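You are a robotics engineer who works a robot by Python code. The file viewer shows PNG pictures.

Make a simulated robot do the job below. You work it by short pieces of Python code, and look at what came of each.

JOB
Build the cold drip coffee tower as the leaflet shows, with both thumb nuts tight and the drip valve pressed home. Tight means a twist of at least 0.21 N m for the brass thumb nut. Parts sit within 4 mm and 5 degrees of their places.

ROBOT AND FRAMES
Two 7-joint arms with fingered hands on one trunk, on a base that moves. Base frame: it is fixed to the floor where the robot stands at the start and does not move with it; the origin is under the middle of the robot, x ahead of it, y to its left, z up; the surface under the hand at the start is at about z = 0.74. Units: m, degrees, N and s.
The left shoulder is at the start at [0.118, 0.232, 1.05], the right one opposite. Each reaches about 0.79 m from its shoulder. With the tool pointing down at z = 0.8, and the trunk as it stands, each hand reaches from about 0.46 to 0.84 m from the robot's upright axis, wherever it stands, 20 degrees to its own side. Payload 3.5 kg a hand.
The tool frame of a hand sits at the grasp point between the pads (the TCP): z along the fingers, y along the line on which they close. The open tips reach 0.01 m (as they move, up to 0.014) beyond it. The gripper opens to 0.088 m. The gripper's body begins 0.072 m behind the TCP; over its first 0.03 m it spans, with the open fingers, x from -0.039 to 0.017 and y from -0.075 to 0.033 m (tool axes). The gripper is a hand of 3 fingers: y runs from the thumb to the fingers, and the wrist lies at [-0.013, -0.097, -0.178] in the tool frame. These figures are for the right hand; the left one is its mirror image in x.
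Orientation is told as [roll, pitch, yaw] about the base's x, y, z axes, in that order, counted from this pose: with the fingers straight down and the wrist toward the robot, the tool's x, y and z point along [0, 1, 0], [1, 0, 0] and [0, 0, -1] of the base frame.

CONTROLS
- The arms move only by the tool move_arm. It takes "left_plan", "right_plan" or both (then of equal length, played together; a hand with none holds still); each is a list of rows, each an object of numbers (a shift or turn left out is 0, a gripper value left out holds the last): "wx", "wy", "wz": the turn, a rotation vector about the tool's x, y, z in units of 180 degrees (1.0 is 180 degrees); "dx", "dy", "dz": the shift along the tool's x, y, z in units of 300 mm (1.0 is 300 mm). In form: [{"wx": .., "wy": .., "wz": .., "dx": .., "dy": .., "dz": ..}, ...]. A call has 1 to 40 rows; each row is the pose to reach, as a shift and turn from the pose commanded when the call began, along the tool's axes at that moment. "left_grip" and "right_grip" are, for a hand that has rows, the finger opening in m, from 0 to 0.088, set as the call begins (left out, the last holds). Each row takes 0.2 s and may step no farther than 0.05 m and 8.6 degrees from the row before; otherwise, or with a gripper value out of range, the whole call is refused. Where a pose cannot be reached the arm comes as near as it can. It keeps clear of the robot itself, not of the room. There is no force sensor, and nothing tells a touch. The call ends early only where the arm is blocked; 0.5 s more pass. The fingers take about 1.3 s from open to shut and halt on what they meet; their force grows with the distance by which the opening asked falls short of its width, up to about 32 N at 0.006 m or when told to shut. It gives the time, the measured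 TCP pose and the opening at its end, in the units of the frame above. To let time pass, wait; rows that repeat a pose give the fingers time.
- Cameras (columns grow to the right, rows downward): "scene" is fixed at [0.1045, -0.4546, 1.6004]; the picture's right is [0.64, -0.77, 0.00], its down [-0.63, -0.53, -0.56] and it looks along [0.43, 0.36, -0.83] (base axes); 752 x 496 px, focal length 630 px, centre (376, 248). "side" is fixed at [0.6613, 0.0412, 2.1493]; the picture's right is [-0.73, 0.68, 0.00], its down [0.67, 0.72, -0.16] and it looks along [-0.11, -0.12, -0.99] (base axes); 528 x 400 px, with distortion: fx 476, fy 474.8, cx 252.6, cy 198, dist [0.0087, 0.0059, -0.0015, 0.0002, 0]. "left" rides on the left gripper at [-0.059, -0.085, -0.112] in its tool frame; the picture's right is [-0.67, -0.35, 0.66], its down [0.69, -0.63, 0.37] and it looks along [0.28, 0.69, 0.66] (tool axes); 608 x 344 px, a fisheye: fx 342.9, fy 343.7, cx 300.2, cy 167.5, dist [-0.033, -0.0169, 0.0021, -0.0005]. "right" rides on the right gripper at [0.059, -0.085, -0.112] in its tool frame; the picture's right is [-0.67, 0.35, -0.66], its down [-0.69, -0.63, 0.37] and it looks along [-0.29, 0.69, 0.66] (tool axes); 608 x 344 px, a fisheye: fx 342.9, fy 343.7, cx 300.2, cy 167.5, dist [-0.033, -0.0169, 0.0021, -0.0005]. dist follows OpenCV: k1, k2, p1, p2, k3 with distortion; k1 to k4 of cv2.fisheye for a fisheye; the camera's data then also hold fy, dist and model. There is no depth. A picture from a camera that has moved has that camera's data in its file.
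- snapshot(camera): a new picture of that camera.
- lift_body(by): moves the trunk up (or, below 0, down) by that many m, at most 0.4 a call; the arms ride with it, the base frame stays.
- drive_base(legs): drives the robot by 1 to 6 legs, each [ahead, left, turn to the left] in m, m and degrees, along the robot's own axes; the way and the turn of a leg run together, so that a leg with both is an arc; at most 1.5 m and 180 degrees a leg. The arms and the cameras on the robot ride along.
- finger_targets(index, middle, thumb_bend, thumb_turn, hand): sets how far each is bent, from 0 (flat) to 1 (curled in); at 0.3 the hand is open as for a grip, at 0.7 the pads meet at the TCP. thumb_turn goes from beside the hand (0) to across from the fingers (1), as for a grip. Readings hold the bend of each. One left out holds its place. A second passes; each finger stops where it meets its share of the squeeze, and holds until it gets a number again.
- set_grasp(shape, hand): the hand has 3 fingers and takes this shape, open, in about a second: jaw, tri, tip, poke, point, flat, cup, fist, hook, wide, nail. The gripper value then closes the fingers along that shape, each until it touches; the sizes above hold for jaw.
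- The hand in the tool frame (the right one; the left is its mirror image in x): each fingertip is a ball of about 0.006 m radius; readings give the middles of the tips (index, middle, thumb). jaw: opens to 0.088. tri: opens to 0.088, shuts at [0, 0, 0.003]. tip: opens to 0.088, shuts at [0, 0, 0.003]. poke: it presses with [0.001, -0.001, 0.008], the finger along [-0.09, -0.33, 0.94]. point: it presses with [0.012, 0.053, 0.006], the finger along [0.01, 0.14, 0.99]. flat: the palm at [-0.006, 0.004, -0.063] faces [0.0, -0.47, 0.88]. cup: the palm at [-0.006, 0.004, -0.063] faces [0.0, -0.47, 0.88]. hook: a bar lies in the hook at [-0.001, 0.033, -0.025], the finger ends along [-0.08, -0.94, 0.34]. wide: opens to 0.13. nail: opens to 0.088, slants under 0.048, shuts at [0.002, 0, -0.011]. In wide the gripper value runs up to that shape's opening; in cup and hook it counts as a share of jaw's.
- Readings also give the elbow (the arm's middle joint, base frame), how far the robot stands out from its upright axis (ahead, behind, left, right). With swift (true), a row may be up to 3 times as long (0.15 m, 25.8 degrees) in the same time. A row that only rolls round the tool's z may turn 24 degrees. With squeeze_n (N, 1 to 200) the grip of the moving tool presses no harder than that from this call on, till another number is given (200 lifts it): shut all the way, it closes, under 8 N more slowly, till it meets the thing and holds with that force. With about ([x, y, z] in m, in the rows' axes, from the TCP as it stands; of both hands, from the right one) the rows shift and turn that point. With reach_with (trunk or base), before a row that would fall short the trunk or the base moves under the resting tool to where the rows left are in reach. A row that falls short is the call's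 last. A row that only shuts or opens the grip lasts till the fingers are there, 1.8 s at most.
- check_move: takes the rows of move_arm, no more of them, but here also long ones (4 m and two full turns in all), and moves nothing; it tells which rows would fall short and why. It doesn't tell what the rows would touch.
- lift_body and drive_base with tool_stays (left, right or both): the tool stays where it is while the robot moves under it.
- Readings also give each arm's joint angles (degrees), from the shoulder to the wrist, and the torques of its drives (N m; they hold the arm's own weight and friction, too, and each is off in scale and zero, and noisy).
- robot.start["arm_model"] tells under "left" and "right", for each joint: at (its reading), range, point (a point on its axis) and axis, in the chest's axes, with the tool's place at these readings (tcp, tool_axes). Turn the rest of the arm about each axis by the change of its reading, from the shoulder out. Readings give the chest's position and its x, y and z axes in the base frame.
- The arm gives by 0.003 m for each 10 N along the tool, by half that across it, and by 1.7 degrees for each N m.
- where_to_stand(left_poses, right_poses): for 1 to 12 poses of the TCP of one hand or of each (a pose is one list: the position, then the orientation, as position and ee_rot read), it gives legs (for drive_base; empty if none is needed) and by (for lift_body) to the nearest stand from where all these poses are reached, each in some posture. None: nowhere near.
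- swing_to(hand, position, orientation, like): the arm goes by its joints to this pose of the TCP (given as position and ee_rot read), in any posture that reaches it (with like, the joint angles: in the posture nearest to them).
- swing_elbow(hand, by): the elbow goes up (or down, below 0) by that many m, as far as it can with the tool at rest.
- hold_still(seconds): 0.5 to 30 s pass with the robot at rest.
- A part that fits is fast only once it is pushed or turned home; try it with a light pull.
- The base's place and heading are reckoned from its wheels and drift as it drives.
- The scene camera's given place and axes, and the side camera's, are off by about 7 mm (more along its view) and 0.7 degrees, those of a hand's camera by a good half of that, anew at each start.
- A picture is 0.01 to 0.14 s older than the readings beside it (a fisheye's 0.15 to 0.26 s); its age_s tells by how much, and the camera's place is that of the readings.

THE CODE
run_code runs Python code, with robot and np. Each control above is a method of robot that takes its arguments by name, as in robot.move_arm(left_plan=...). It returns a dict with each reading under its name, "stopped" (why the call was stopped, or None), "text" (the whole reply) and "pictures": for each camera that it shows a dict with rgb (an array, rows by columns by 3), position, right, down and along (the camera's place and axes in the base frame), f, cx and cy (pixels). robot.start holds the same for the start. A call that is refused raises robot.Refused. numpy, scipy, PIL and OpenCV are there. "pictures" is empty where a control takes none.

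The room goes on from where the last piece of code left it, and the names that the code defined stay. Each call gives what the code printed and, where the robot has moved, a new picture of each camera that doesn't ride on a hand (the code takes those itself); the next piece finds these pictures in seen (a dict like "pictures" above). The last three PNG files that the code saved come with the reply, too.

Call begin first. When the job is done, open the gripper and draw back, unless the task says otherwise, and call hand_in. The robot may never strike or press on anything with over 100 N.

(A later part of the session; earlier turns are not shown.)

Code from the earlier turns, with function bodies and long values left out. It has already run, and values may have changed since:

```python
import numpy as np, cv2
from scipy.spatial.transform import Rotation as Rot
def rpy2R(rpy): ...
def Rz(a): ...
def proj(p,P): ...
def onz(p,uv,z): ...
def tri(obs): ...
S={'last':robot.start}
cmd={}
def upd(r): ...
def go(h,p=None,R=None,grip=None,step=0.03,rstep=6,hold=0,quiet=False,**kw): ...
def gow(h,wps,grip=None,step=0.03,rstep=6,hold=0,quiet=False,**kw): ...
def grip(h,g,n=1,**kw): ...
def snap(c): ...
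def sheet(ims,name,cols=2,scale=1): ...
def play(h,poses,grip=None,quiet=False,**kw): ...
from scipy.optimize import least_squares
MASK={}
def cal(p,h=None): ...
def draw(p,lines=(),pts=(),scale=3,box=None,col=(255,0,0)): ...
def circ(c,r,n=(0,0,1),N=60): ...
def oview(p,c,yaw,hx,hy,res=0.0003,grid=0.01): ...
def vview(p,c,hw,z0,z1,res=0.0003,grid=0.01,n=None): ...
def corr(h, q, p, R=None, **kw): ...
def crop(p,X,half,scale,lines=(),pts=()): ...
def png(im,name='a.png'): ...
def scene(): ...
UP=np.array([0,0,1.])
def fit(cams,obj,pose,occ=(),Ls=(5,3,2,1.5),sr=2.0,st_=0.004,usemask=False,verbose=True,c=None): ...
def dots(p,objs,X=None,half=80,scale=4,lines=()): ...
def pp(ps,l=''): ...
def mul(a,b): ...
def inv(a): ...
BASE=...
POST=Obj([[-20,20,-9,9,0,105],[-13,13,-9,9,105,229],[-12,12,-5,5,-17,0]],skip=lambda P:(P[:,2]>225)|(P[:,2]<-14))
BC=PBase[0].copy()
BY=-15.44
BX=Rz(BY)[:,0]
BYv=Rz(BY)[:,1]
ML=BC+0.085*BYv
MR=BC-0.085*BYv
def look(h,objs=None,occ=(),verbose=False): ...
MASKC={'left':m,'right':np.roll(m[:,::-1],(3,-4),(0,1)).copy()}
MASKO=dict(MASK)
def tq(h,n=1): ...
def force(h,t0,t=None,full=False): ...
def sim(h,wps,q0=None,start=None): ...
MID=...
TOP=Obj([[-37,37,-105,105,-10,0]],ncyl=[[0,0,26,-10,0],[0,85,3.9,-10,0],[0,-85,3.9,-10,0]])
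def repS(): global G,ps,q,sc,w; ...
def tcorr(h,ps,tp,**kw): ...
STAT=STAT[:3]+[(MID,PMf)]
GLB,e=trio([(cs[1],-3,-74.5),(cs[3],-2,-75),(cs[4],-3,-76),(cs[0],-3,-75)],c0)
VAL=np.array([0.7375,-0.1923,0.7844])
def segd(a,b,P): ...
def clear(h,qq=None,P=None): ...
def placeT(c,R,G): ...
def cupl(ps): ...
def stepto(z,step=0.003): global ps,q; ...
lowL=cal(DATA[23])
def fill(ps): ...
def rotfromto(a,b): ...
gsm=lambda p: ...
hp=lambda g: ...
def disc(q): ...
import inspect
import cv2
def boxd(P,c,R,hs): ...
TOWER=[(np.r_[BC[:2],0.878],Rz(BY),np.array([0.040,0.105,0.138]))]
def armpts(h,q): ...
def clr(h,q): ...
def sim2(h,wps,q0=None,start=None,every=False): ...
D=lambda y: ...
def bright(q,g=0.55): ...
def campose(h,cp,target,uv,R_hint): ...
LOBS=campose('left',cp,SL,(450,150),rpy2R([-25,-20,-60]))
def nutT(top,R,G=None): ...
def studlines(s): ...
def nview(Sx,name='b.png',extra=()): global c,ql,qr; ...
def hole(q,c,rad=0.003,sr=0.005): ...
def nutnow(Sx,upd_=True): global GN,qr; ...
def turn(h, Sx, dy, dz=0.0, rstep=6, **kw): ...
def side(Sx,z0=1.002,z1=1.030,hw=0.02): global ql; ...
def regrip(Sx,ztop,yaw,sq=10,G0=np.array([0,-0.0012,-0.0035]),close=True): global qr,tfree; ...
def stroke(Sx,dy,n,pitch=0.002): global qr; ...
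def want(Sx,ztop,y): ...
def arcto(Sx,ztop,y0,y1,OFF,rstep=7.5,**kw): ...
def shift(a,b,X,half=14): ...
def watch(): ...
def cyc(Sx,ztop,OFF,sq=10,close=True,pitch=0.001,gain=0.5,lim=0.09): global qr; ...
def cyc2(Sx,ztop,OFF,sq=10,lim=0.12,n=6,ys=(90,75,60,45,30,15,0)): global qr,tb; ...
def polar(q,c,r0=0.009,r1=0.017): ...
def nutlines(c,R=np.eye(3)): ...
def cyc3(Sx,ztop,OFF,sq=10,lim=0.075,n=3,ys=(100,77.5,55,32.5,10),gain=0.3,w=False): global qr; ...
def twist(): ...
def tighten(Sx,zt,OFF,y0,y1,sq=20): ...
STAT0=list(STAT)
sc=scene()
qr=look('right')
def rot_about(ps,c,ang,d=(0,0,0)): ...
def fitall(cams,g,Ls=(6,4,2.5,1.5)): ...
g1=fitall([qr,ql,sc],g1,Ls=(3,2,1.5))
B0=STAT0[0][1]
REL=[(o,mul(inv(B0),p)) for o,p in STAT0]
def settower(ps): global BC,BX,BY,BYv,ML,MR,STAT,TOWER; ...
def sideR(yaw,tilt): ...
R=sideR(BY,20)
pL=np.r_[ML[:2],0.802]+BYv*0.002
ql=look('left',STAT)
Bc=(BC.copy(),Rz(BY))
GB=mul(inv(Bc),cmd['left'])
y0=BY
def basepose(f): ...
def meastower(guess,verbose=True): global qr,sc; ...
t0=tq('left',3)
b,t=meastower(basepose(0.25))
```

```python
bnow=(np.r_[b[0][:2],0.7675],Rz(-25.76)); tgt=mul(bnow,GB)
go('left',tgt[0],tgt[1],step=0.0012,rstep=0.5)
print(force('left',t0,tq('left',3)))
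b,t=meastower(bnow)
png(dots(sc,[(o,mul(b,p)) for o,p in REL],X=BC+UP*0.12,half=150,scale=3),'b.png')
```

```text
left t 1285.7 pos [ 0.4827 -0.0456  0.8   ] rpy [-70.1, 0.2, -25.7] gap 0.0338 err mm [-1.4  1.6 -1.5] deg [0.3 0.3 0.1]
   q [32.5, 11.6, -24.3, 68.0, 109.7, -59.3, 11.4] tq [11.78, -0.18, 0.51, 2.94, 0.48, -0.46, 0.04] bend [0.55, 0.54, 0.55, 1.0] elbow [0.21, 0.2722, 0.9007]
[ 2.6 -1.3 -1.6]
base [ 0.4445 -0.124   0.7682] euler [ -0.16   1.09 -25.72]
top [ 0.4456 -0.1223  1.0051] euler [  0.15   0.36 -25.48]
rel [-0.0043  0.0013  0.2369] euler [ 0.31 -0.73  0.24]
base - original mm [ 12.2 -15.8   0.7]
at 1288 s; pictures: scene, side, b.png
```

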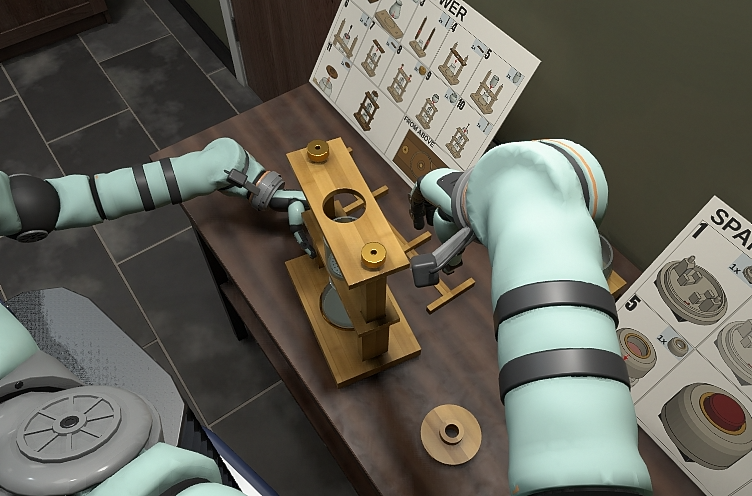

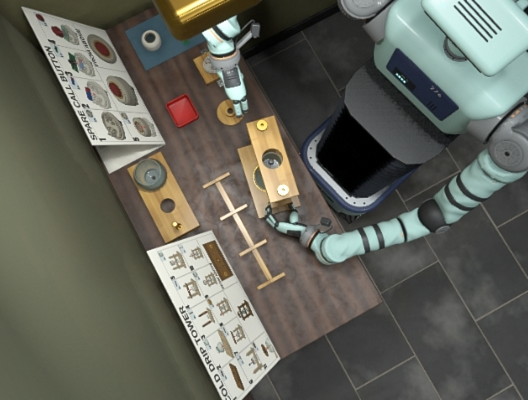

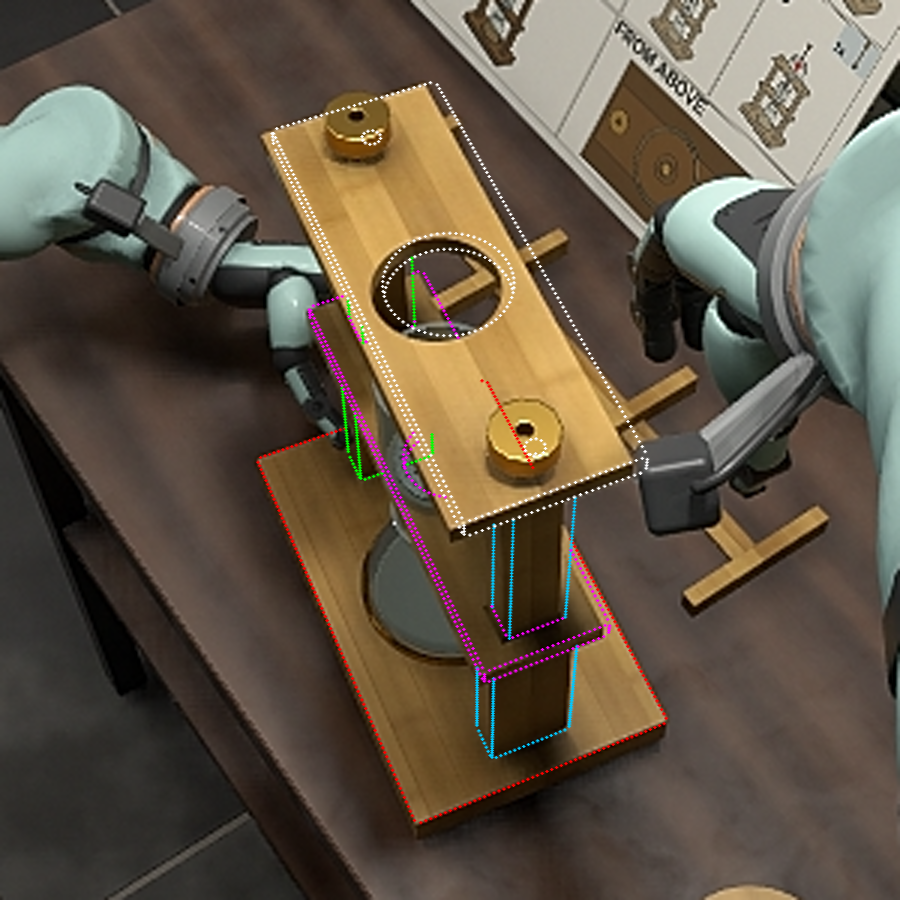

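```python
grip('left',0.07)
Rl=cmd['left'][1]
go('left',cmd['left'][0]-Rl[:,2]*0.10,Rl,step=0.015)
gow('left',[([0.52,0.10,0.93],rpy2R([-45,-30,-40])),(LOBS[0]+np.array([0.01,0.03,-0.03]),LOBS[1])],grip=0.01)
MASK['left']=MASKC['left']
sc=scene(); qr=look('right'); ql=look('left')
g=[(o,mul(bnow,p)) for o,p in REL]
g1=fitall([qr,ql,sc],g,Ls=(4,2.5,1.5))
for o,p in g1: pp(mul(inv(g1[0][1]),p),'rel')
png(dots(sc,g1,X=BC+UP*0.12,half=150,scale=3),'b.png')
sheet([cv2.resize(ql['rgb'],None,fx=2,fy=2,interpolation=cv2.INTER_CUBIC),dots(ql,g1,scale=2)],'a.png',cols=1)
```

```text
left t 1289.2 pos [ 0.4823 -0.045   0.8009] rpy [-70.1, 0.2, -25.7] gap 0.0711 err mm [-1.8  2.2 -0.6] deg [0.3 0.3 0.1]
   q [32.5, 11.6, -24.4, 68.1, 109.6, -59.2, 11.5] tq [13.11, 0.08, 1.13, 3.1, 0.53, 0.4, -0.08] bend [0.38, 0.39, 0.38, 0.99] elbow [0.2091, 0.2694, 0.8989]
left t 1291.1 pos [0.5231 0.0402 0.8367] rpy [-70.1, 0.2, -25.7] gap 0.0711 err mm [-1.9  2.6  1.3] deg [0.3 0.3 0.1]
   q [36.7, 20.5, -19.2, 65.7, 120.4, -69.8, 14.1] tq [13.37, 1.79, 1.65, 3.44, 0.52, 0.5, 0.0] bend [0.38, 0.39, 0.38, 0.99] elbow [0.2333, 0.3134, 0.9252]
left t 1294.0 pos [0.4995 0.1132 0.9858] rpy [-33.9, -42.4, -42.4] gap 0.0105 err mm [-3.1  2.7 -1.8] deg [ 0.4  0.2 -0.1]
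   q [27.5, 28.5, -2.9, 100.5, 117.9, -69.7, -11.6] tq [12.17, 3.79, 1.93, 2.17, 0.46, 0.72, 0.03] bend [0.66, 0.66, 0.66, 1.0] elbow [0.1915, 0.3703, 0.9192]
fit n [224, 108, 229] med 0.24 d deg [ 0.09 -0.21  0.08] mm [-0.01  1.07 -0.7 ] sd [0.17 0.16 0.08] [0.12 0.15 0.21]
0 [ 0.4446 -0.123   0.7668] euler [  0.17  -0.15 -25.68]
fit n [58, 220, 79] med 0.22 d deg [-0.24 -0.13 -1.55] mm [0.32 0.33 0.88] sd [0.16 0.08 0.46] [0.18 0.37 1.13]
1 [ 0.4819 -0.0472  0.7684] euler [ -0.16  -0.23 -27.31]
fit n [175, 178, 207] med 0.20 d deg [ 0.04 -0.01 -0.18] mm [ 0.06  1.42 -0.83] sd [0.13 0.11 0.54] [0.25 0.29 0.88]
2 [ 0.4078 -0.1992  0.7667] euler [  0.04   0.01 -25.94]
fit n [103, 294, 246] med 0.26 d deg [-0.56 -0.63 -0.38] mm [-0.17  0.18 -1.27] sd [0.21 0.25 0.08] [0.12 0.18 0.16]
3 [ 0.4447 -0.1234  0.8812] euler [ -0.23  -0.81 -26.14]
fit n [349, 424, 451] med 0.28 d deg [-0.05 -0.31 -0.15] mm [-0.18  0.97 -0.84] sd [0.05 0.1  0.05] [0.07 0.1  0.06]
4 [ 0.4448 -0.1227  1.0057] euler [ -0.07  -0.59 -26.32]
rel [0. 0. 0.] euler [0. 0. 0.]
rel [0.0007 0.0845 0.0013] euler [-0.34 -0.08 -1.63]
rel [-0.0002 -0.0847  0.0001] euler [-0.13  0.16 -0.26]
rel [ 0.0005 -0.      0.1144] euler [-0.41 -0.66 -0.46]
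rel [0.0006 0.0011 0.2389] euler [-0.25 -0.44 -0.63]
at 1295 s; pictures: scene, side, b.png, a.png
```

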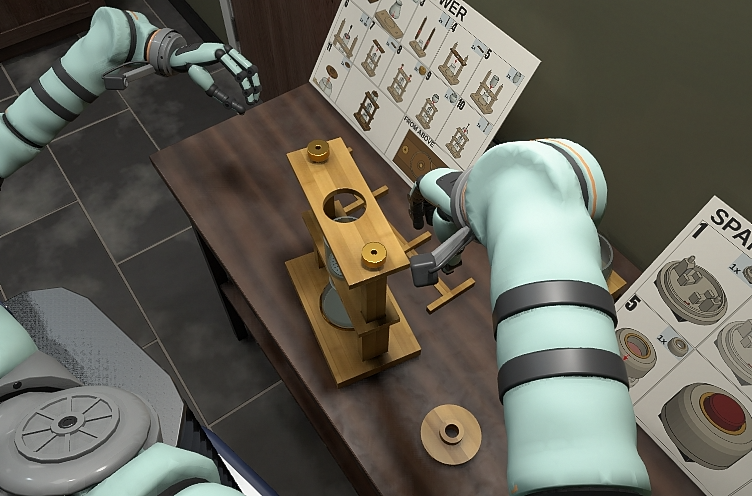

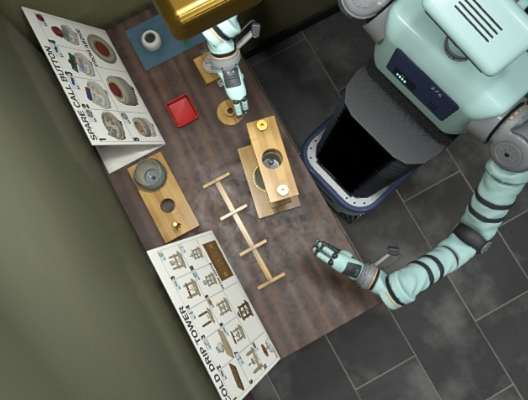

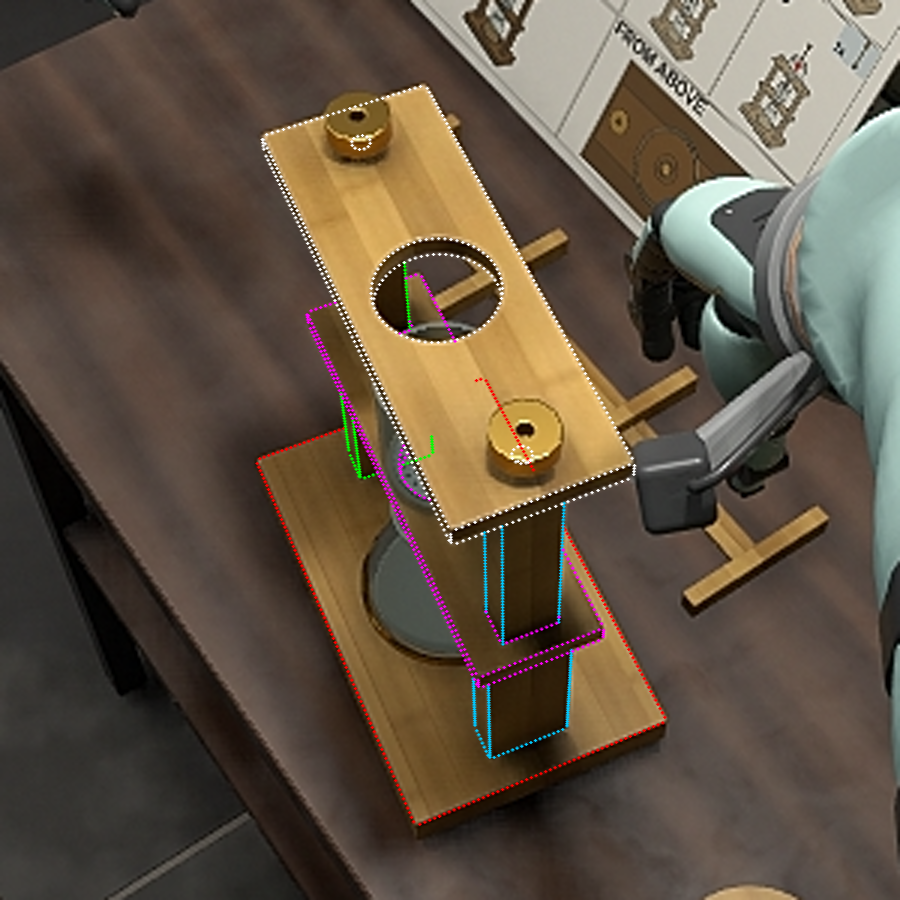

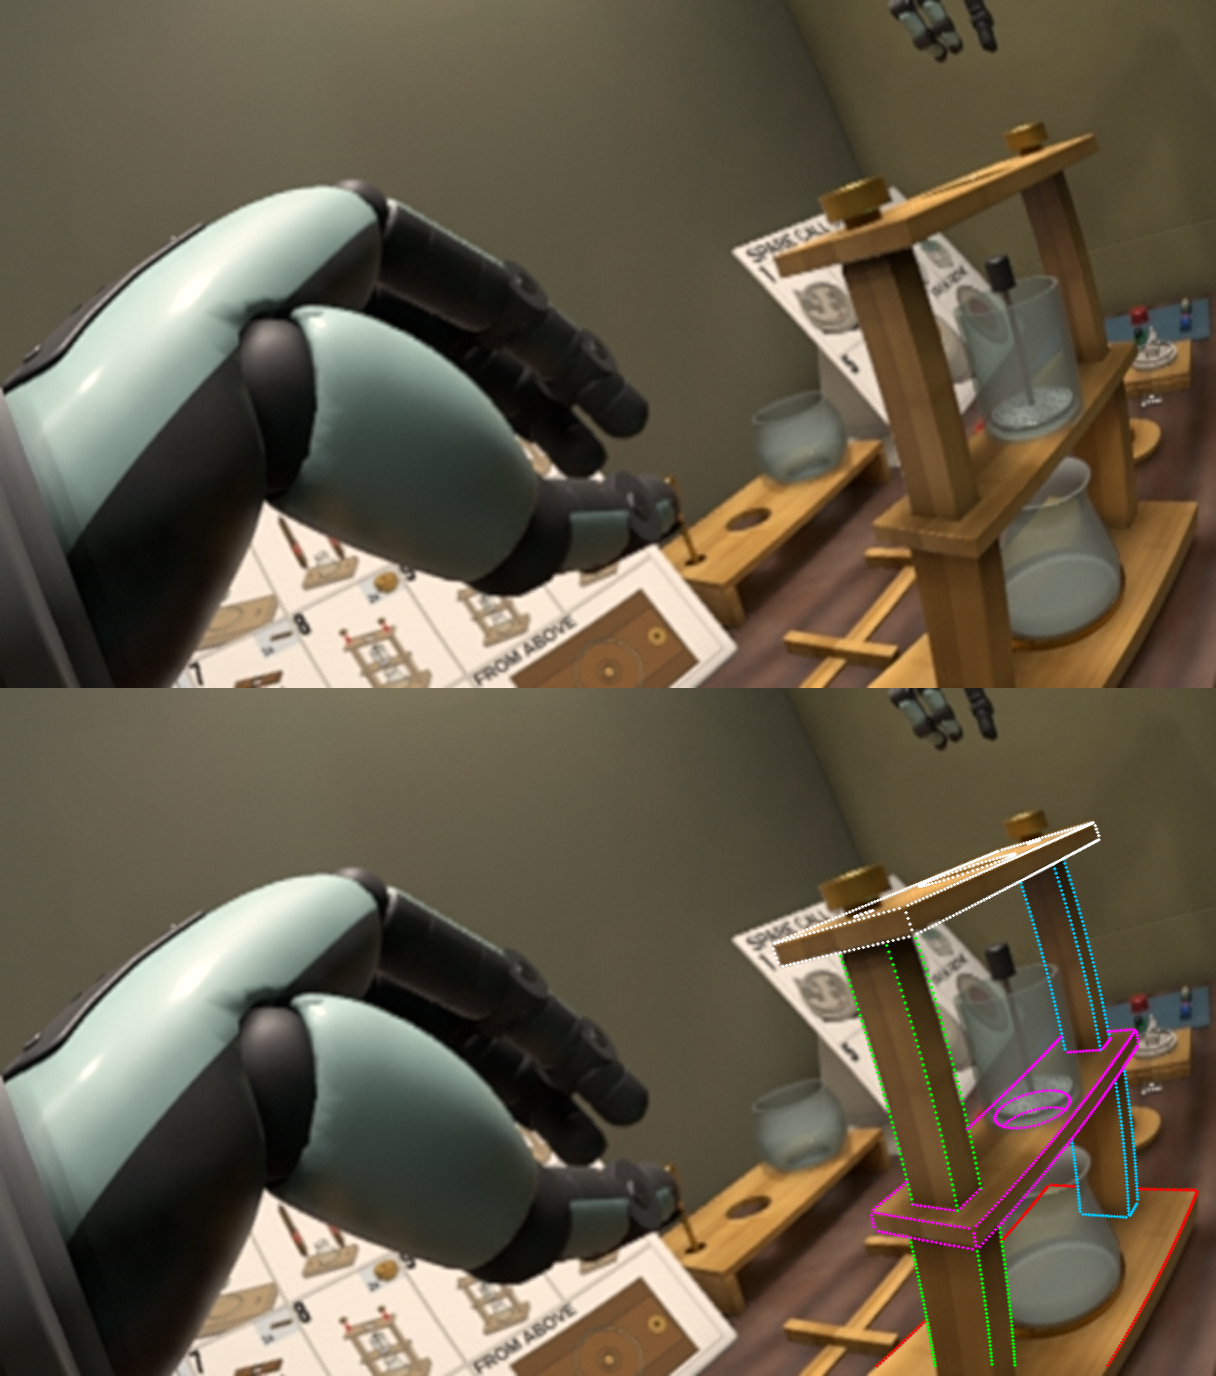

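```python
settower(g1[0][1])
png(oview(sc,np.r_[BC[:2],0.75],0,0.2,0.2,res=0.0004,grid=0.02),'a.png')
for tilt in (45,60):
    R=sideR(BY,tilt); p=BC+BX*0.085+BYv*0.085; p[2]=0.759
    print(tilt,p); qe=sim2('left',[([0.55,0.06,0.90],R),(p+UP*0.05,R),(p,R),(p-BX*0.04,R)])
    print({n:round(P[:,2].min()-r,3) for n,P,r in armpts('left',qe)})
```

```text
tower [ 0.4446 -0.123   0.7675] -25.68
45 [ 0.5581 -0.0832  0.759 ]
[0.55 0.06 0.9 ] [-45.   0. -26.] q [ 45.  30. -25.  82.  99. -71.  35.] marg 53 e 0.0000 {'fore': 0.186, 'hand': 0.132, 'cam': 0.116, 'up': 0.341}
[ 0.558 -0.083  0.809] [-45.   0. -26.] q [ 51.   8. -31.  55.  85. -54.  21.] marg 31 e 0.0000 {'fore': 0.057, 'hand': 0.01, 'cam': -0.013, 'up': 0.228}
[ 0.558 -0.083  0.759] [-45.   0. -26.] q [ 52.   3. -28.  41.  89. -50.   5.] marg 26 e 0.0001 {'fore': 0.057, 'hand': 0.01, 'cam': -0.013, 'up': 0.209}
[ 0.522 -0.066  0.759] [-45.   0. -26.] q [ 43.   9. -32.  60.  83. -51.  17.] marg 32 e 0.0001 {'fore': 0.057, 'hand': 0.006, 'cam': -0.013, 'up': 0.237}
{'fore': np.float64(0.818), 'hand': np.float64(0.77), 'cam': np.float64(0.85), 'up': np.float64(0.861)}
60 [ 0.5581 -0.0832  0.759 ]
[0.55 0.06 0.9 ] [-30.   0. -26.] q [ 47.  31. -28.  88.  85. -76.  43.] marg 54 e 0.0000 {'fore': 0.153, 'hand': 0.115, 'cam': 0.084, 'up': 0.336}
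[ 0.558 -0.083  0.809] [-30.   0. -26.] q [ 53.   9. -36.  63.  66. -59.  36.] marg 32 e 0.0000 {'fore': 0.022, 'hand': -0.005, 'cam': -0.045, 'up': 0.225}
[ 0.558 -0.083  0.759] [-30.   0. -26.] q [ 52.   5. -36.  52.  67. -50.  25.] marg 28 e 0.0000 {'fore': 0.022, 'hand': -0.005, 'cam': -0.045, 'up': 0.216}
[ 0.522 -0.066  0.759] [-30.   0. -26.] q [ 44.  10. -38.  68.  62. -54.  34.] marg 33 e 0.0000 {'fore': 0.022, 'hand': -0.01, 'cam': -0.045, 'up': 0.239}
{'fore': np.float64(0.849), 'hand': np.float64(0.786), 'cam': np.float64(0.856), 'up': np.float64(0.865)}
at 1295 s; pictures: a.png
```

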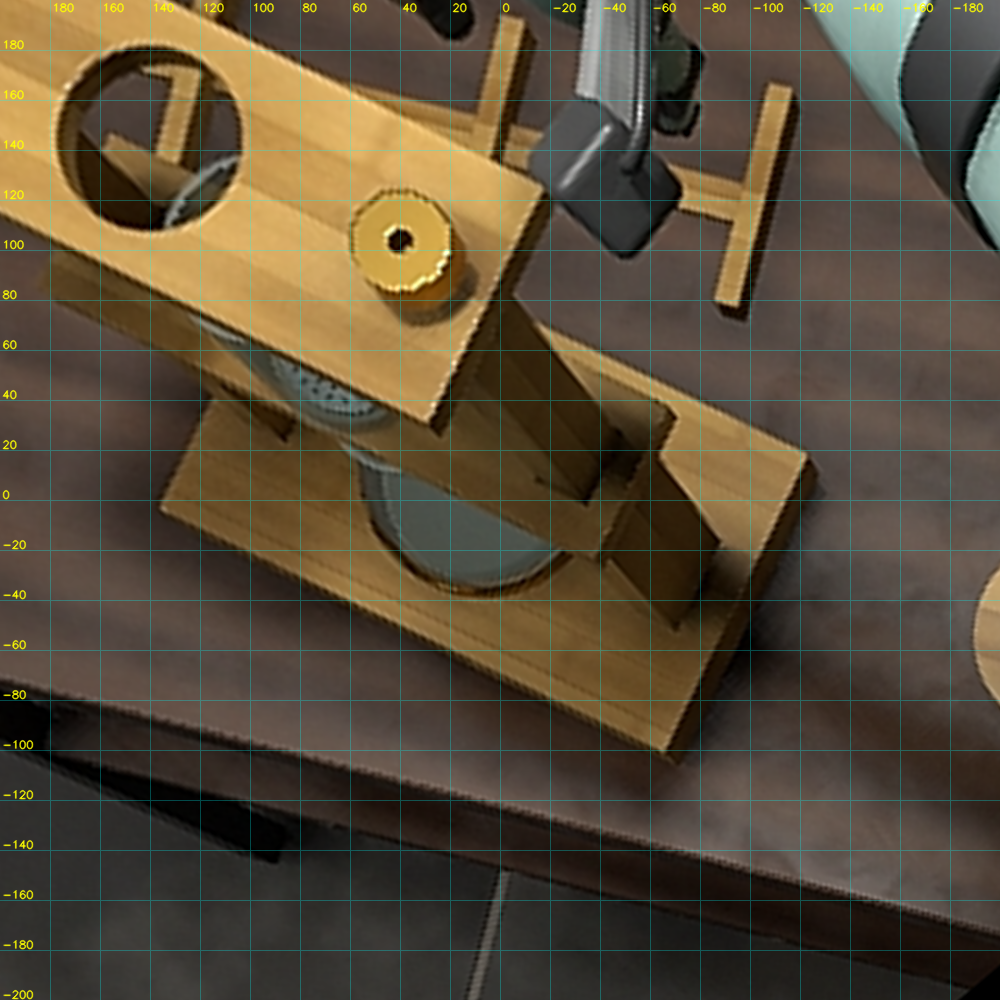

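```python
ql=look('left',STAT); qr=look('right',STAT)
ims=[vview(bright(q,0.7),np.r_[BC[:2],0],0.06,0.76,1.02,res=0.00028,grid=0.01) for q in (ql,sc)]
print(ql['position'])
sheet(ims,'a.png',cols=2)
```

```text
[0.4079 0.2146 1.0197]
at 1296 s; pictures: scene, side, a.png
```

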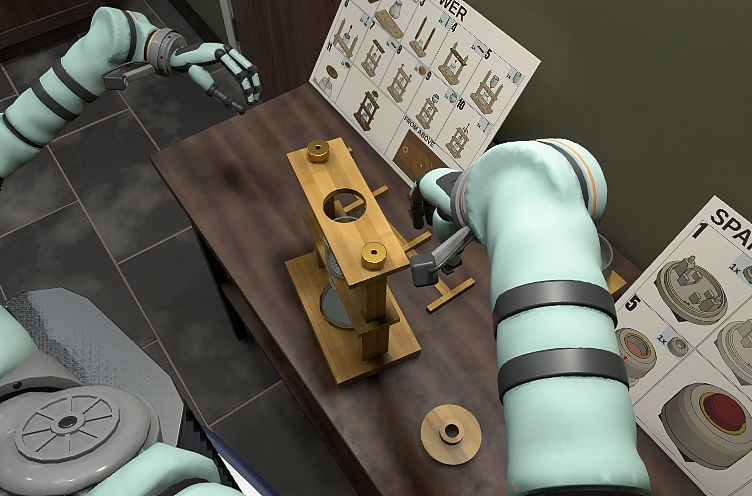

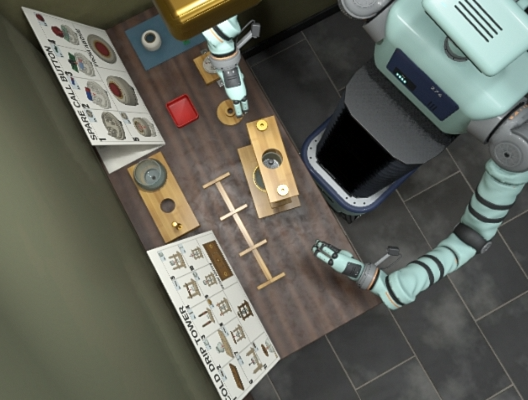

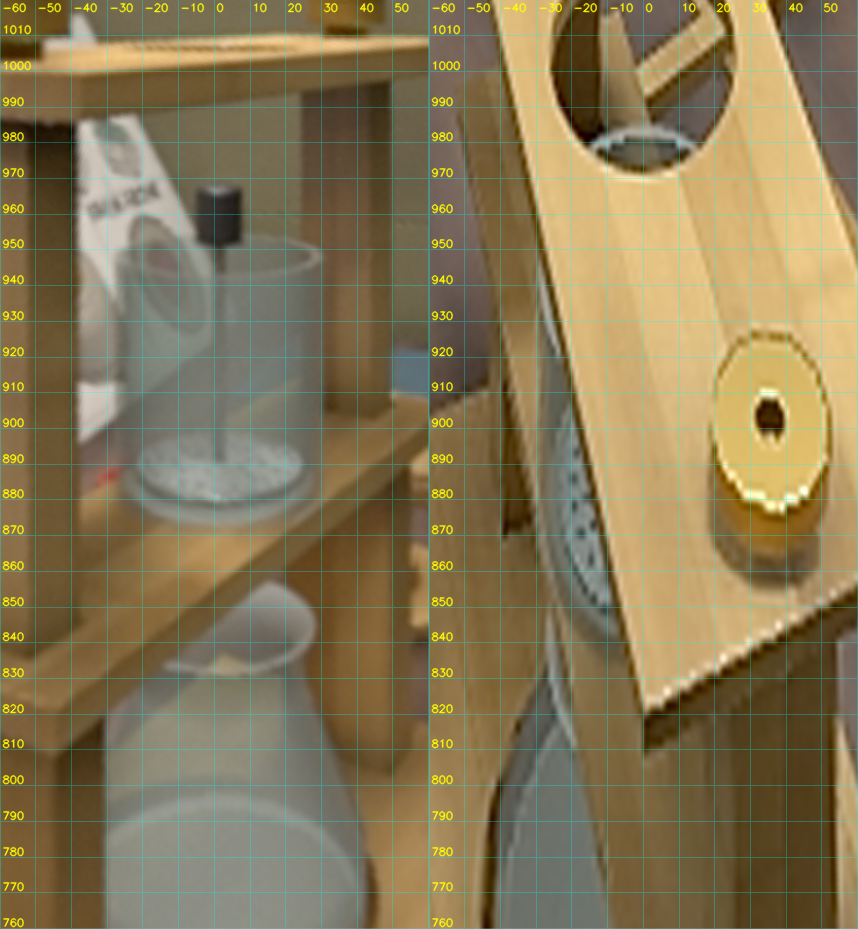

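```python
sd=cal(snap('side'),'side') if 'side' in str(inspect.signature(cal)) or True else None
for a,b_ in (((570,353),(163,140)),((715,196),(93,143))):
    print(tri([(sc,np.array(a,float)),(sd,np.array(b_,float))]))
print(GLB,VAL)
for yaw in (0,20,40):
    print(yaw); sim2('right',[([0.55,-0.33,1.05],D(yaw)),(np.r_[GLB[:2],0.95],D(yaw)),(np.r_[GLB[:2],0.82],D(yaw)),(np.r_[GLB[:2],0.95],D(yaw)),([0.58,-0.28,1.11],D(yaw)),(np.r_[BC[:2],1.11],D(yaw+20)),(np.r_[BC[:2],1.04],D(yaw+20))])
```

```text
(array([ 0.5835, -0.4205,  0.78  ]), [array([2.3, 0.1]), array([1. , 0.4])])
(array([ 0.7283, -0.4522,  1.0212]), [array([-1.7,  0. ]), array([-0.7, -0.4])])
[ 0.6984 -0.3555  0.8487] [ 0.7375 -0.1923  0.7844]
0
[ 0.55 -0.33  1.05] [0. 0. 0.] q [ 81.  86. -66. 105.  95. -72.  65.] marg 39 e 0.0000 {'fore': 0.174, 'hand': 0.12, 'cam': 0.117, 'up': 0.257}
[ 0.698 -0.355  0.95 ] [0. 0. 0.] q [ 78.  55. -67.  53.  93. -59.  33.] marg 51 e 0.0000 {'fore': 0.134, 'hand': 0.14, 'cam': 0.109, 'up': 0.17}
[ 0.698 -0.355  0.82 ] [0. 0. 0.] q [ 69.  43. -66.  35.  90. -43.  19.] marg 33 e 0.0001 {'fore': 0.075, 'hand': 0.168, 'cam': 0.157, 'up': 0.108}
[ 0.698 -0.355  0.95 ] [0. 0. 0.] q [ 78.  55. -66.  53.  93. -59.  33.] marg 51 e 0.0000 {'fore': 0.084, 'hand': 0.168, 'cam': 0.157, 'up': 0.122}
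[ 0.58 -0.28  1.11] [0. 0. 0.] q [ 92.  76. -67.  97. 102. -84.  69.] marg 47 e 0.0000 {'fore': 0.141, 'hand': 0.171, 'cam': 0.137, 'up': 0.183}
[ 0.445 -0.123  1.11 ] [ 0.  0. 20.] q [100.  72. -67. 126. 105. -87.  87.] marg 18 e 0.0000 {'fore': 0.204, 'hand': 0.132, 'cam': 0.169, 'up': 0.243}
[ 0.445 -0.123  1.04 ] [ 0.  0. 20.] q [ 91.  70. -70. 130.  91. -83.  91.] marg 14 e 0.0000 {'fore': 0.138, 'hand': 0.062, 'cam': 0.113, 'up': 0.23}
20
[ 0.55 -0.33  1.05] [ 0.  0. 20.] q [ 78.  87. -64.  99. 108. -64.  31.] marg 45 e 0.0000 {'fore': 0.192, 'hand': 0.121, 'cam': 0.126, 'up': 0.258}
[ 0.698 -0.355  0.95 ] [ 0.  0. 20.] q [ 78.  52. -62.  41. 113. -61.  -4.] marg 39 e 0.0001 {'fore': 0.139, 'hand': 0.148, 'cam': 0.116, 'up': 0.157}
[ 0.698 -0.355  0.82 ] [ 0.  0. 20.] q [ 72.  36. -59.  15. 118. -51. -29.] marg 13 e 0.0044 {'fore': 0.062, 'hand': 0.193, 'cam': 0.154, 'up': 0.072}
[ 0.698 -0.355  0.95 ] [ 0.  0. 20.] q [ 79.  52. -65.  41. 115. -60.  -4.] marg 39 e 0.0002 {'fore': 0.069, 'hand': 0.197, 'cam': 0.158, 'up': 0.079}
[ 0.58 -0.28  1.11] [ 0.  0. 20.] q [ 93.  78. -69.  92. 113. -73.  38.] marg 51 e 0.0001 {'fore': 0.152, 'hand': 0.177, 'cam': 0.137, 'up': 0.177}
[ 0.445 -0.123  1.11 ] [ 0.  0. 40.] q [ 99.  76. -68. 123. 110. -72.  55.] marg 21 e 0.0000 {'fore': 0.205, 'hand': 0.132, 'cam': 0.169, 'up': 0.248}
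[ 0.445 -0.123  1.04 ] [ 0.  0. 40.] q [ 90.  74. -71. 127.  96. -66.  58.] marg 17 e 0.0000 {'fore': 0.137, 'hand': 0.062, 'cam': 0.108, 'up': 0.238}
40
[ 0.55 -0.33  1.05] [ 0.  0. 40.] q [ 76.  84. -61.  91. 127. -67.   1.] marg 37 e 0.0000 {'fore': 0.21, 'hand': 0.121, 'cam': 0.144, 'up': 0.255}
[ 0.698 -0.355  0.95 ] [ 0.  0. 40.] q [ 85.  37. -61.   4. 137. -80. -42.] marg 2 e 0.0109 {'fore': 0.103, 'hand': 0.155, 'cam': 0.136, 'up': 0.1}
[ 0.698 -0.355  0.82 ] [ 0.  0. 40.] q [ 74.  34. -86.   6. 164. -65. -55.] marg 0 e 0.0395 {'fore': 0.059, 'hand': 0.202, 'cam': 0.146, 'up': 0.061}
[ 0.698 -0.355  0.95 ] [ 0.  0. 40.] q [ 86.  38. -89.   4. 164. -78. -43.] marg 0 e 0.0338 {'fore': 0.062, 'hand': 0.207, 'cam': 0.151, 'up': 0.064}
[ 0.58 -0.28  1.11] [ 0.  0. 40.] q [ 170.  147.  110.    2.   84. -164. -172.] marg 0 e 1.1466 {'fore': 0.171, 'hand': 0.197, 'cam': 0.26, 'up': 0.184}
[ 0.445 -0.123  1.11 ] [ 0.  0. 60.] q [ -66.  147.  -59.  144.  -88.  164. -172.] marg 0 e 1.3173 {'fore': 0.305, 'hand': 0.345, 'cam': 0.349, 'up': 0.276}
[ 0.445 -0.123  1.04 ] [ 0.  0. 60.] q [-50. 147.  59. 111. 136. -33.  -6.] marg 0 e 0.5961 {'fore': 0.137, 'hand': 0.062, 'cam': 0.101, 'up': 0.279}
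at 1296 s; pictures: none, as the robot has not moved
```

```python
upd(robot.set_grasp(shape='wide',hand='right')); print(S['last']['text'][:400])
MASK['right']=MASKO['right']
gow('right',[([0.52,-0.33,1.07],D(20)),([0.62,-0.345,0.99],D(-10))])
q1=look('right')
go('right',[0.69,-0.35,0.93],D(-10)); q2=look('right')
sc=scene(); sd=cal(snap('side'),'side')
sheet([cv2.resize(q['rgb'],None,fx=2,fy=2,interpolation=cv2.INTER_CUBIC) for q in (q1,q2)],'a.png',cols=1)
print(q2['tips'])
```

```text
t: 1297.0
left_position: [0.4996, 0.1132, 0.9858]
left_ee_rot: [-33.9, -42.4, -42.4]
left_finger_gap: 0.0105
left_shape: jaw
left_bend: [0.66, 0.66, 0.66, 1.0]
left_fingertips: [[-0.0054, 0.0114, 0.0031], [0.0096, 0.0102, 0.0027], [-0.0002, -0.0118, 0.003]]
left_joint angles: [27.5, 28.6, -2.9, 100.5, 117.9, -69.7, -11.6]
left_joint torques: [11.46, 4.12, 2.41, 2.26, 0.53, 0.68, -0.03]
left_elbow:
right t 1299.8 pos [ 0.6223 -0.3426  0.9889] rpy [0.0, 0.0, -10.0] gap 0.1294 err mm [ 2.3  2.4 -1.1] deg [ 0.  0. -0.]
   q [81.0, 73.2, -72.6, 88.1, 85.9, -69.0, 70.8] tq [12.81, 4.97, 5.97, 0.57, -0.37, 0.11, 0.0] bend [0.13, 0.15, 0.0, 1.0] elbow [0.2637, -0.4657, 1.1957]
right t 1301.7 pos [ 0.6908 -0.3474  0.9303] rpy [0.0, 0.0, -9.9] gap 0.1294 err mm [0.8 2.6 0.3] deg [0.  0.  0.1]
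   q [78.4, 57.2, -71.9, 61.4, 83.9, -60.0, 55.7] tq [15.43, 5.54, 4.65, 0.91, -0.3, 0.21, 0.03] bend [0.13, 0.15, 0.0, 1.0] elbow [0.3134, -0.4122, 1.1498]
[[ 0.0049  0.0707 -0.0125]
 [-0.009   0.0704 -0.0105]
 [ 0.0007 -0.0709 -0.0141]]
at 1302 s; pictures: scene, side, a.png
```

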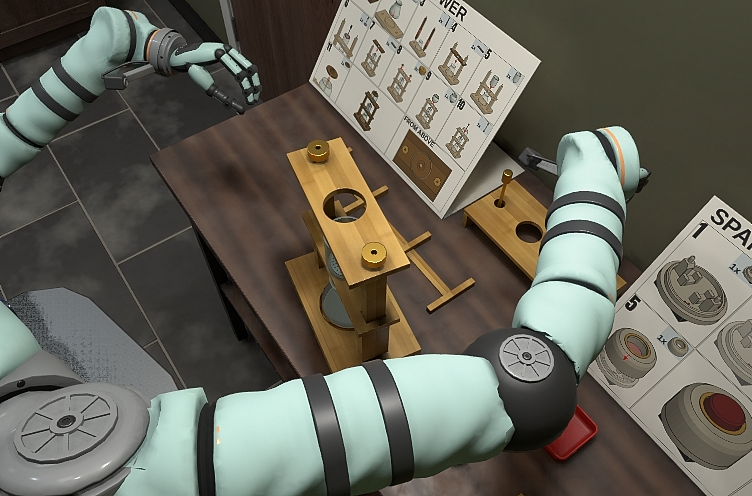

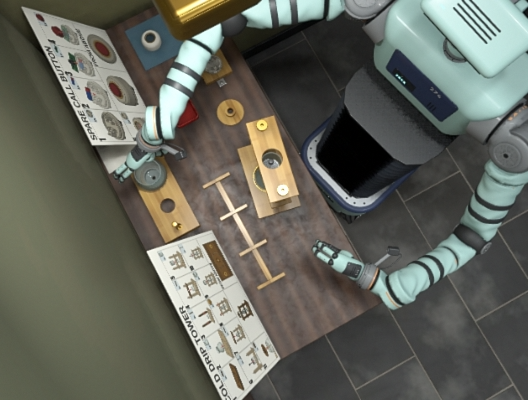

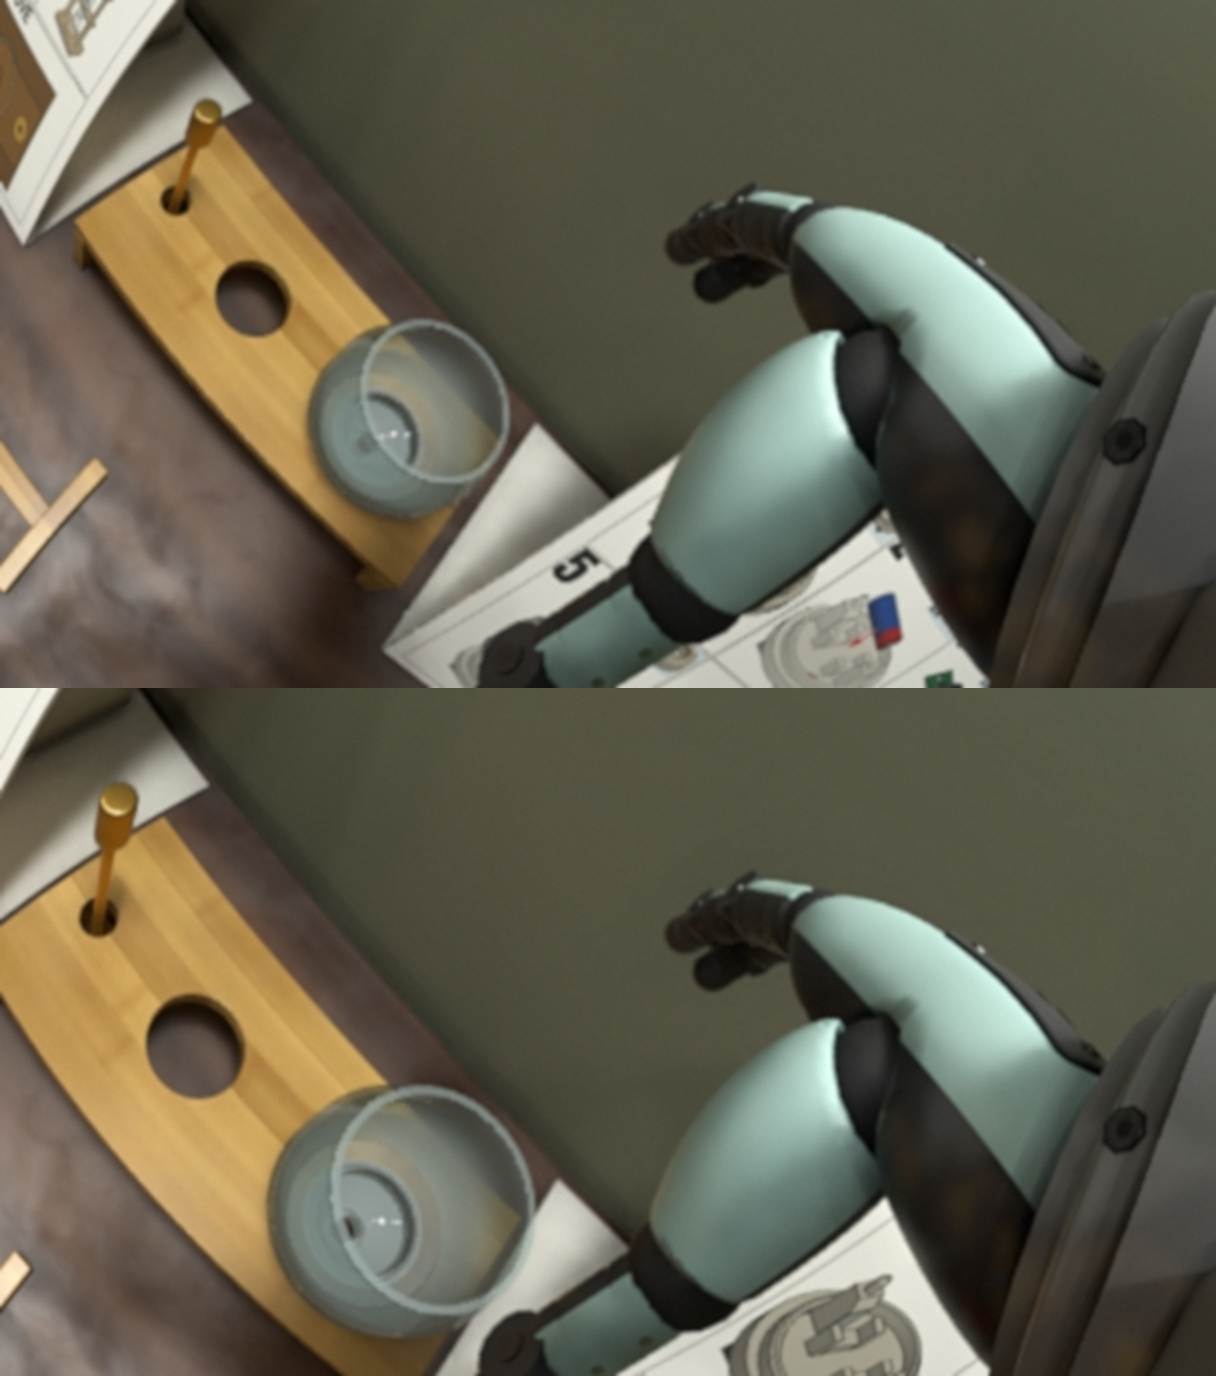

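```python
for uv in ((150,100),(270,240)): print('table edge',onz(q2,np.array(uv,float),0.7395))
def globelines(c,R=np.eye(3),Rs=0.0455,zc=0.026):
    n=R[:,2]; L=[circ(c,0.038,n),circ(c,0.0352,n)]
    for z in (0.013,0.026,0.039,0.052): L.append(circ(c-n*z,np.sqrt(Rs**2-(z-zc)**2),n))
    return L
sheet([crop(q1,GLB-UP*0.025,70,5,lines=globelines(GLB)),crop(q2,GLB-UP*0.025,87,4,lines=globelines(GLB)),
  vview(bright(ql,0.7),np.r_[GLB[:2],0],0.06,0.76,0.87,res=0.00017,grid=0.01), vview(bright(lowL,0.7),np.r_[GLB[:2],0],0.06,0.76,0.87,res=0.00017,grid=0.01)],'a.png',cols=2)
print(lowL['position'])
```

```text
table edge [ 0.8481 -0.2539  0.7395]
table edge [ 0.7893 -0.4505  0.7395]
[ 0.3434 -0.0675  0.9424]
at 1302 s; pictures: a.png
```

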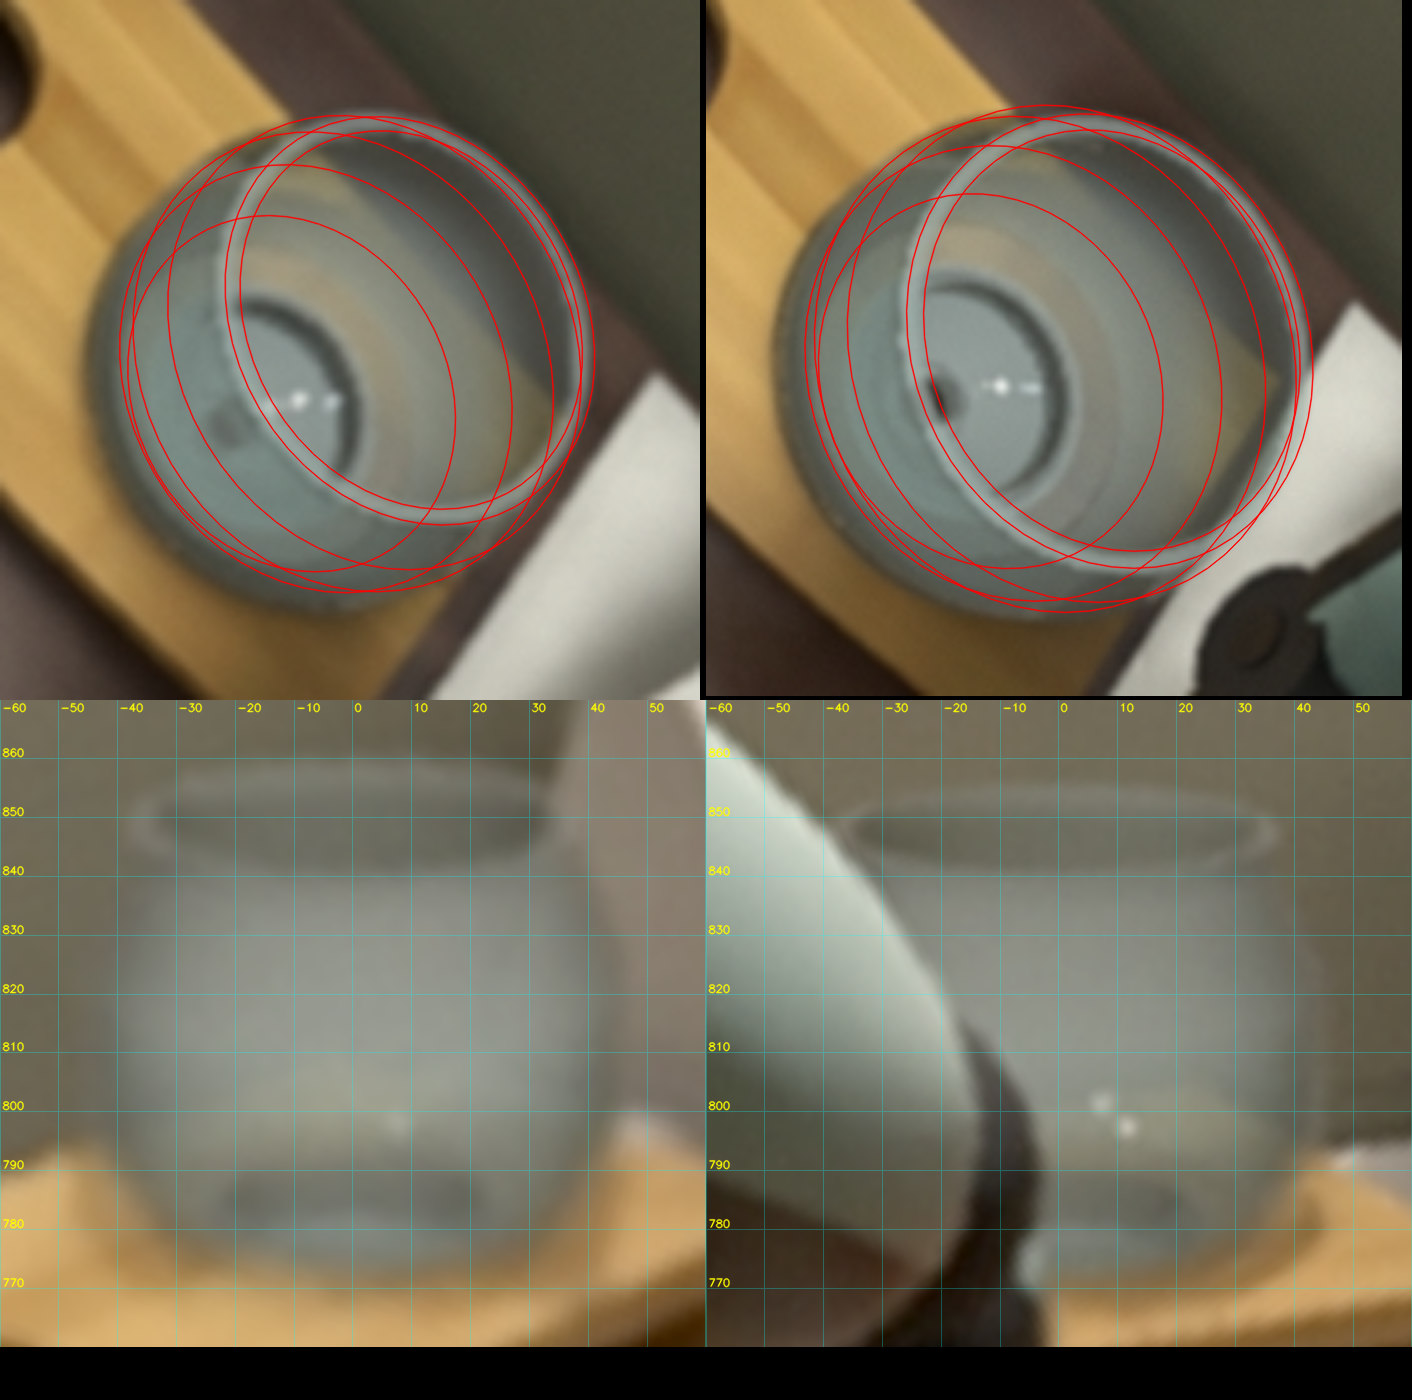

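```python
def ringfit(cams,c,R=np.eye(3),rad=0.0366,w=0.0013,sp=0.003,sa=2.0,Ls=(0.003,0.002,0.0012),verbose=True,sign=1):
    # fit a thin bright ring; returns centre, R
    x=np.zeros(5); sig=np.r_[[sp]*3,[np.radians(sa)]*2]; th=np.radians(np.arange(0,360,4))
    def pose(x): return c+x[:3],Rot.from_rotvec([x[3],x[4],0]).as_matrix()@R
    for L in Ls:
        cc,RR=pose(x); u=np.outer(np.cos(th),RR[:,0])+np.outer(np.sin(th),RR[:,1]); M=[]
        for q in cams:
            ss=np.arange(-L-2*w,L+2*w+1e-9,w/6); W=cc+u[:,None]*(rad+ss)[None,:,None]; uv=proj(q,W).astype(np.float32)
            g=cv2.GaussianBlur(q['rgb'].astype(np.float32)[...,2],(0,0),0.5); pr=cv2.remap(g,uv[...,0],uv[...,1],cv2.INTER_CUBIC)
            k=12; s=np.minimum(sign*(pr[:,k:-k]-pr[:,:-2*k]),sign*(pr[:,k:-k]-pr[:,2*k:])); j=s.argmax(1); i=np.arange(len(th))
            U=uv[i,j+k]; H_,W_=g.shape; ok=(s[i,j]>4)&(j>0)&(j<s.shape[1]-1)&(U[:,0]>3)&(U[:,0]<W_-4)&(U[:,1]>3)&(U[:,1]<H_-4)
            t=proj(q,cc+rad*u+1e-4*np.cross(RR[:,2],u))-proj(q,cc+rad*u); t/=np.linalg.norm(t,axis=1)[:,None]
            M.append((q,th[ok],U[ok],np.c_[-t[:,1],t[:,0]][ok]))
        def res(x):
            cc,RR=pose(x); return np.concatenate([((proj(q,cc+rad*(np.outer(np.cos(a),RR[:,0])+np.outer(np.sin(a),RR[:,1])))-U)*n).sum(1) for q,a,U,n in M])
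        def f(x):
            r=res(x)/0.5; return np.r_[np.sign(r)*np.sqrt(np.log1p(r*r))*0.7,x/sig]
        x=least_squares(f,x,x_scale=sig).x
    cc,RR=pose(x)
    if verbose: print('ring n',[len(m[1]) for m in M],'med %.2f'%np.median(np.abs(res(x))),cc,'axis tilt',np.degrees(RR[:2,2]).round(2))
    return cc,RR
GL=ringfit([q1,q2,sc],GLB,sa=0.3)[0]
RG=D(-10); tpG=GL-UP*0.0365-RG@np.array([-0.001,0,0])
corr('right',q2,tpG+UP*0.05,RG,step=0.015,quiet=True)
q=look('right'); corr('right',q,tpG,RG,step=0.01)
q3=look('right'); print((q3['P']-tpG)*1000); gc,gR=ringfit([q3],GL,sa=0.3,sp=0.001); print(q3['R'].T@(gc-q3['P']))
png(draw(q3,[circ(gc,0.0366)],(),2),'a.png')
```

```text
ring n [87, 73, 13] med 0.36 [ 0.6977 -0.3549  0.848 ] axis tilt [ 0.22 -0.25]
right t 1305.5 pos [ 0.6955 -0.3542  0.8137] rpy [-0.1, 0.2, -9.8] gap 0.1294 err mm [-0.2  1.7  0.7] deg [-0.2  0.3  0.4]
   q [70.1, 44.9, -73.1, 42.6, 79.5, -44.1, 44.6] tq [14.78, 5.05, 3.54, 0.62, -0.04, 0.1, -0.12] bend [0.13, 0.15, 0.0, 1.0] elbow [0.3246, -0.3738, 1.0873]
[-2.0751 -0.5176  1.684 ]
ring n [51] med 0.28 [ 0.6978 -0.3554  0.849 ] axis tilt [-0.01  0.02]
[-0.0007  0.0021 -0.0358]
at 1306 s; pictures: scene, side, a.png
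```

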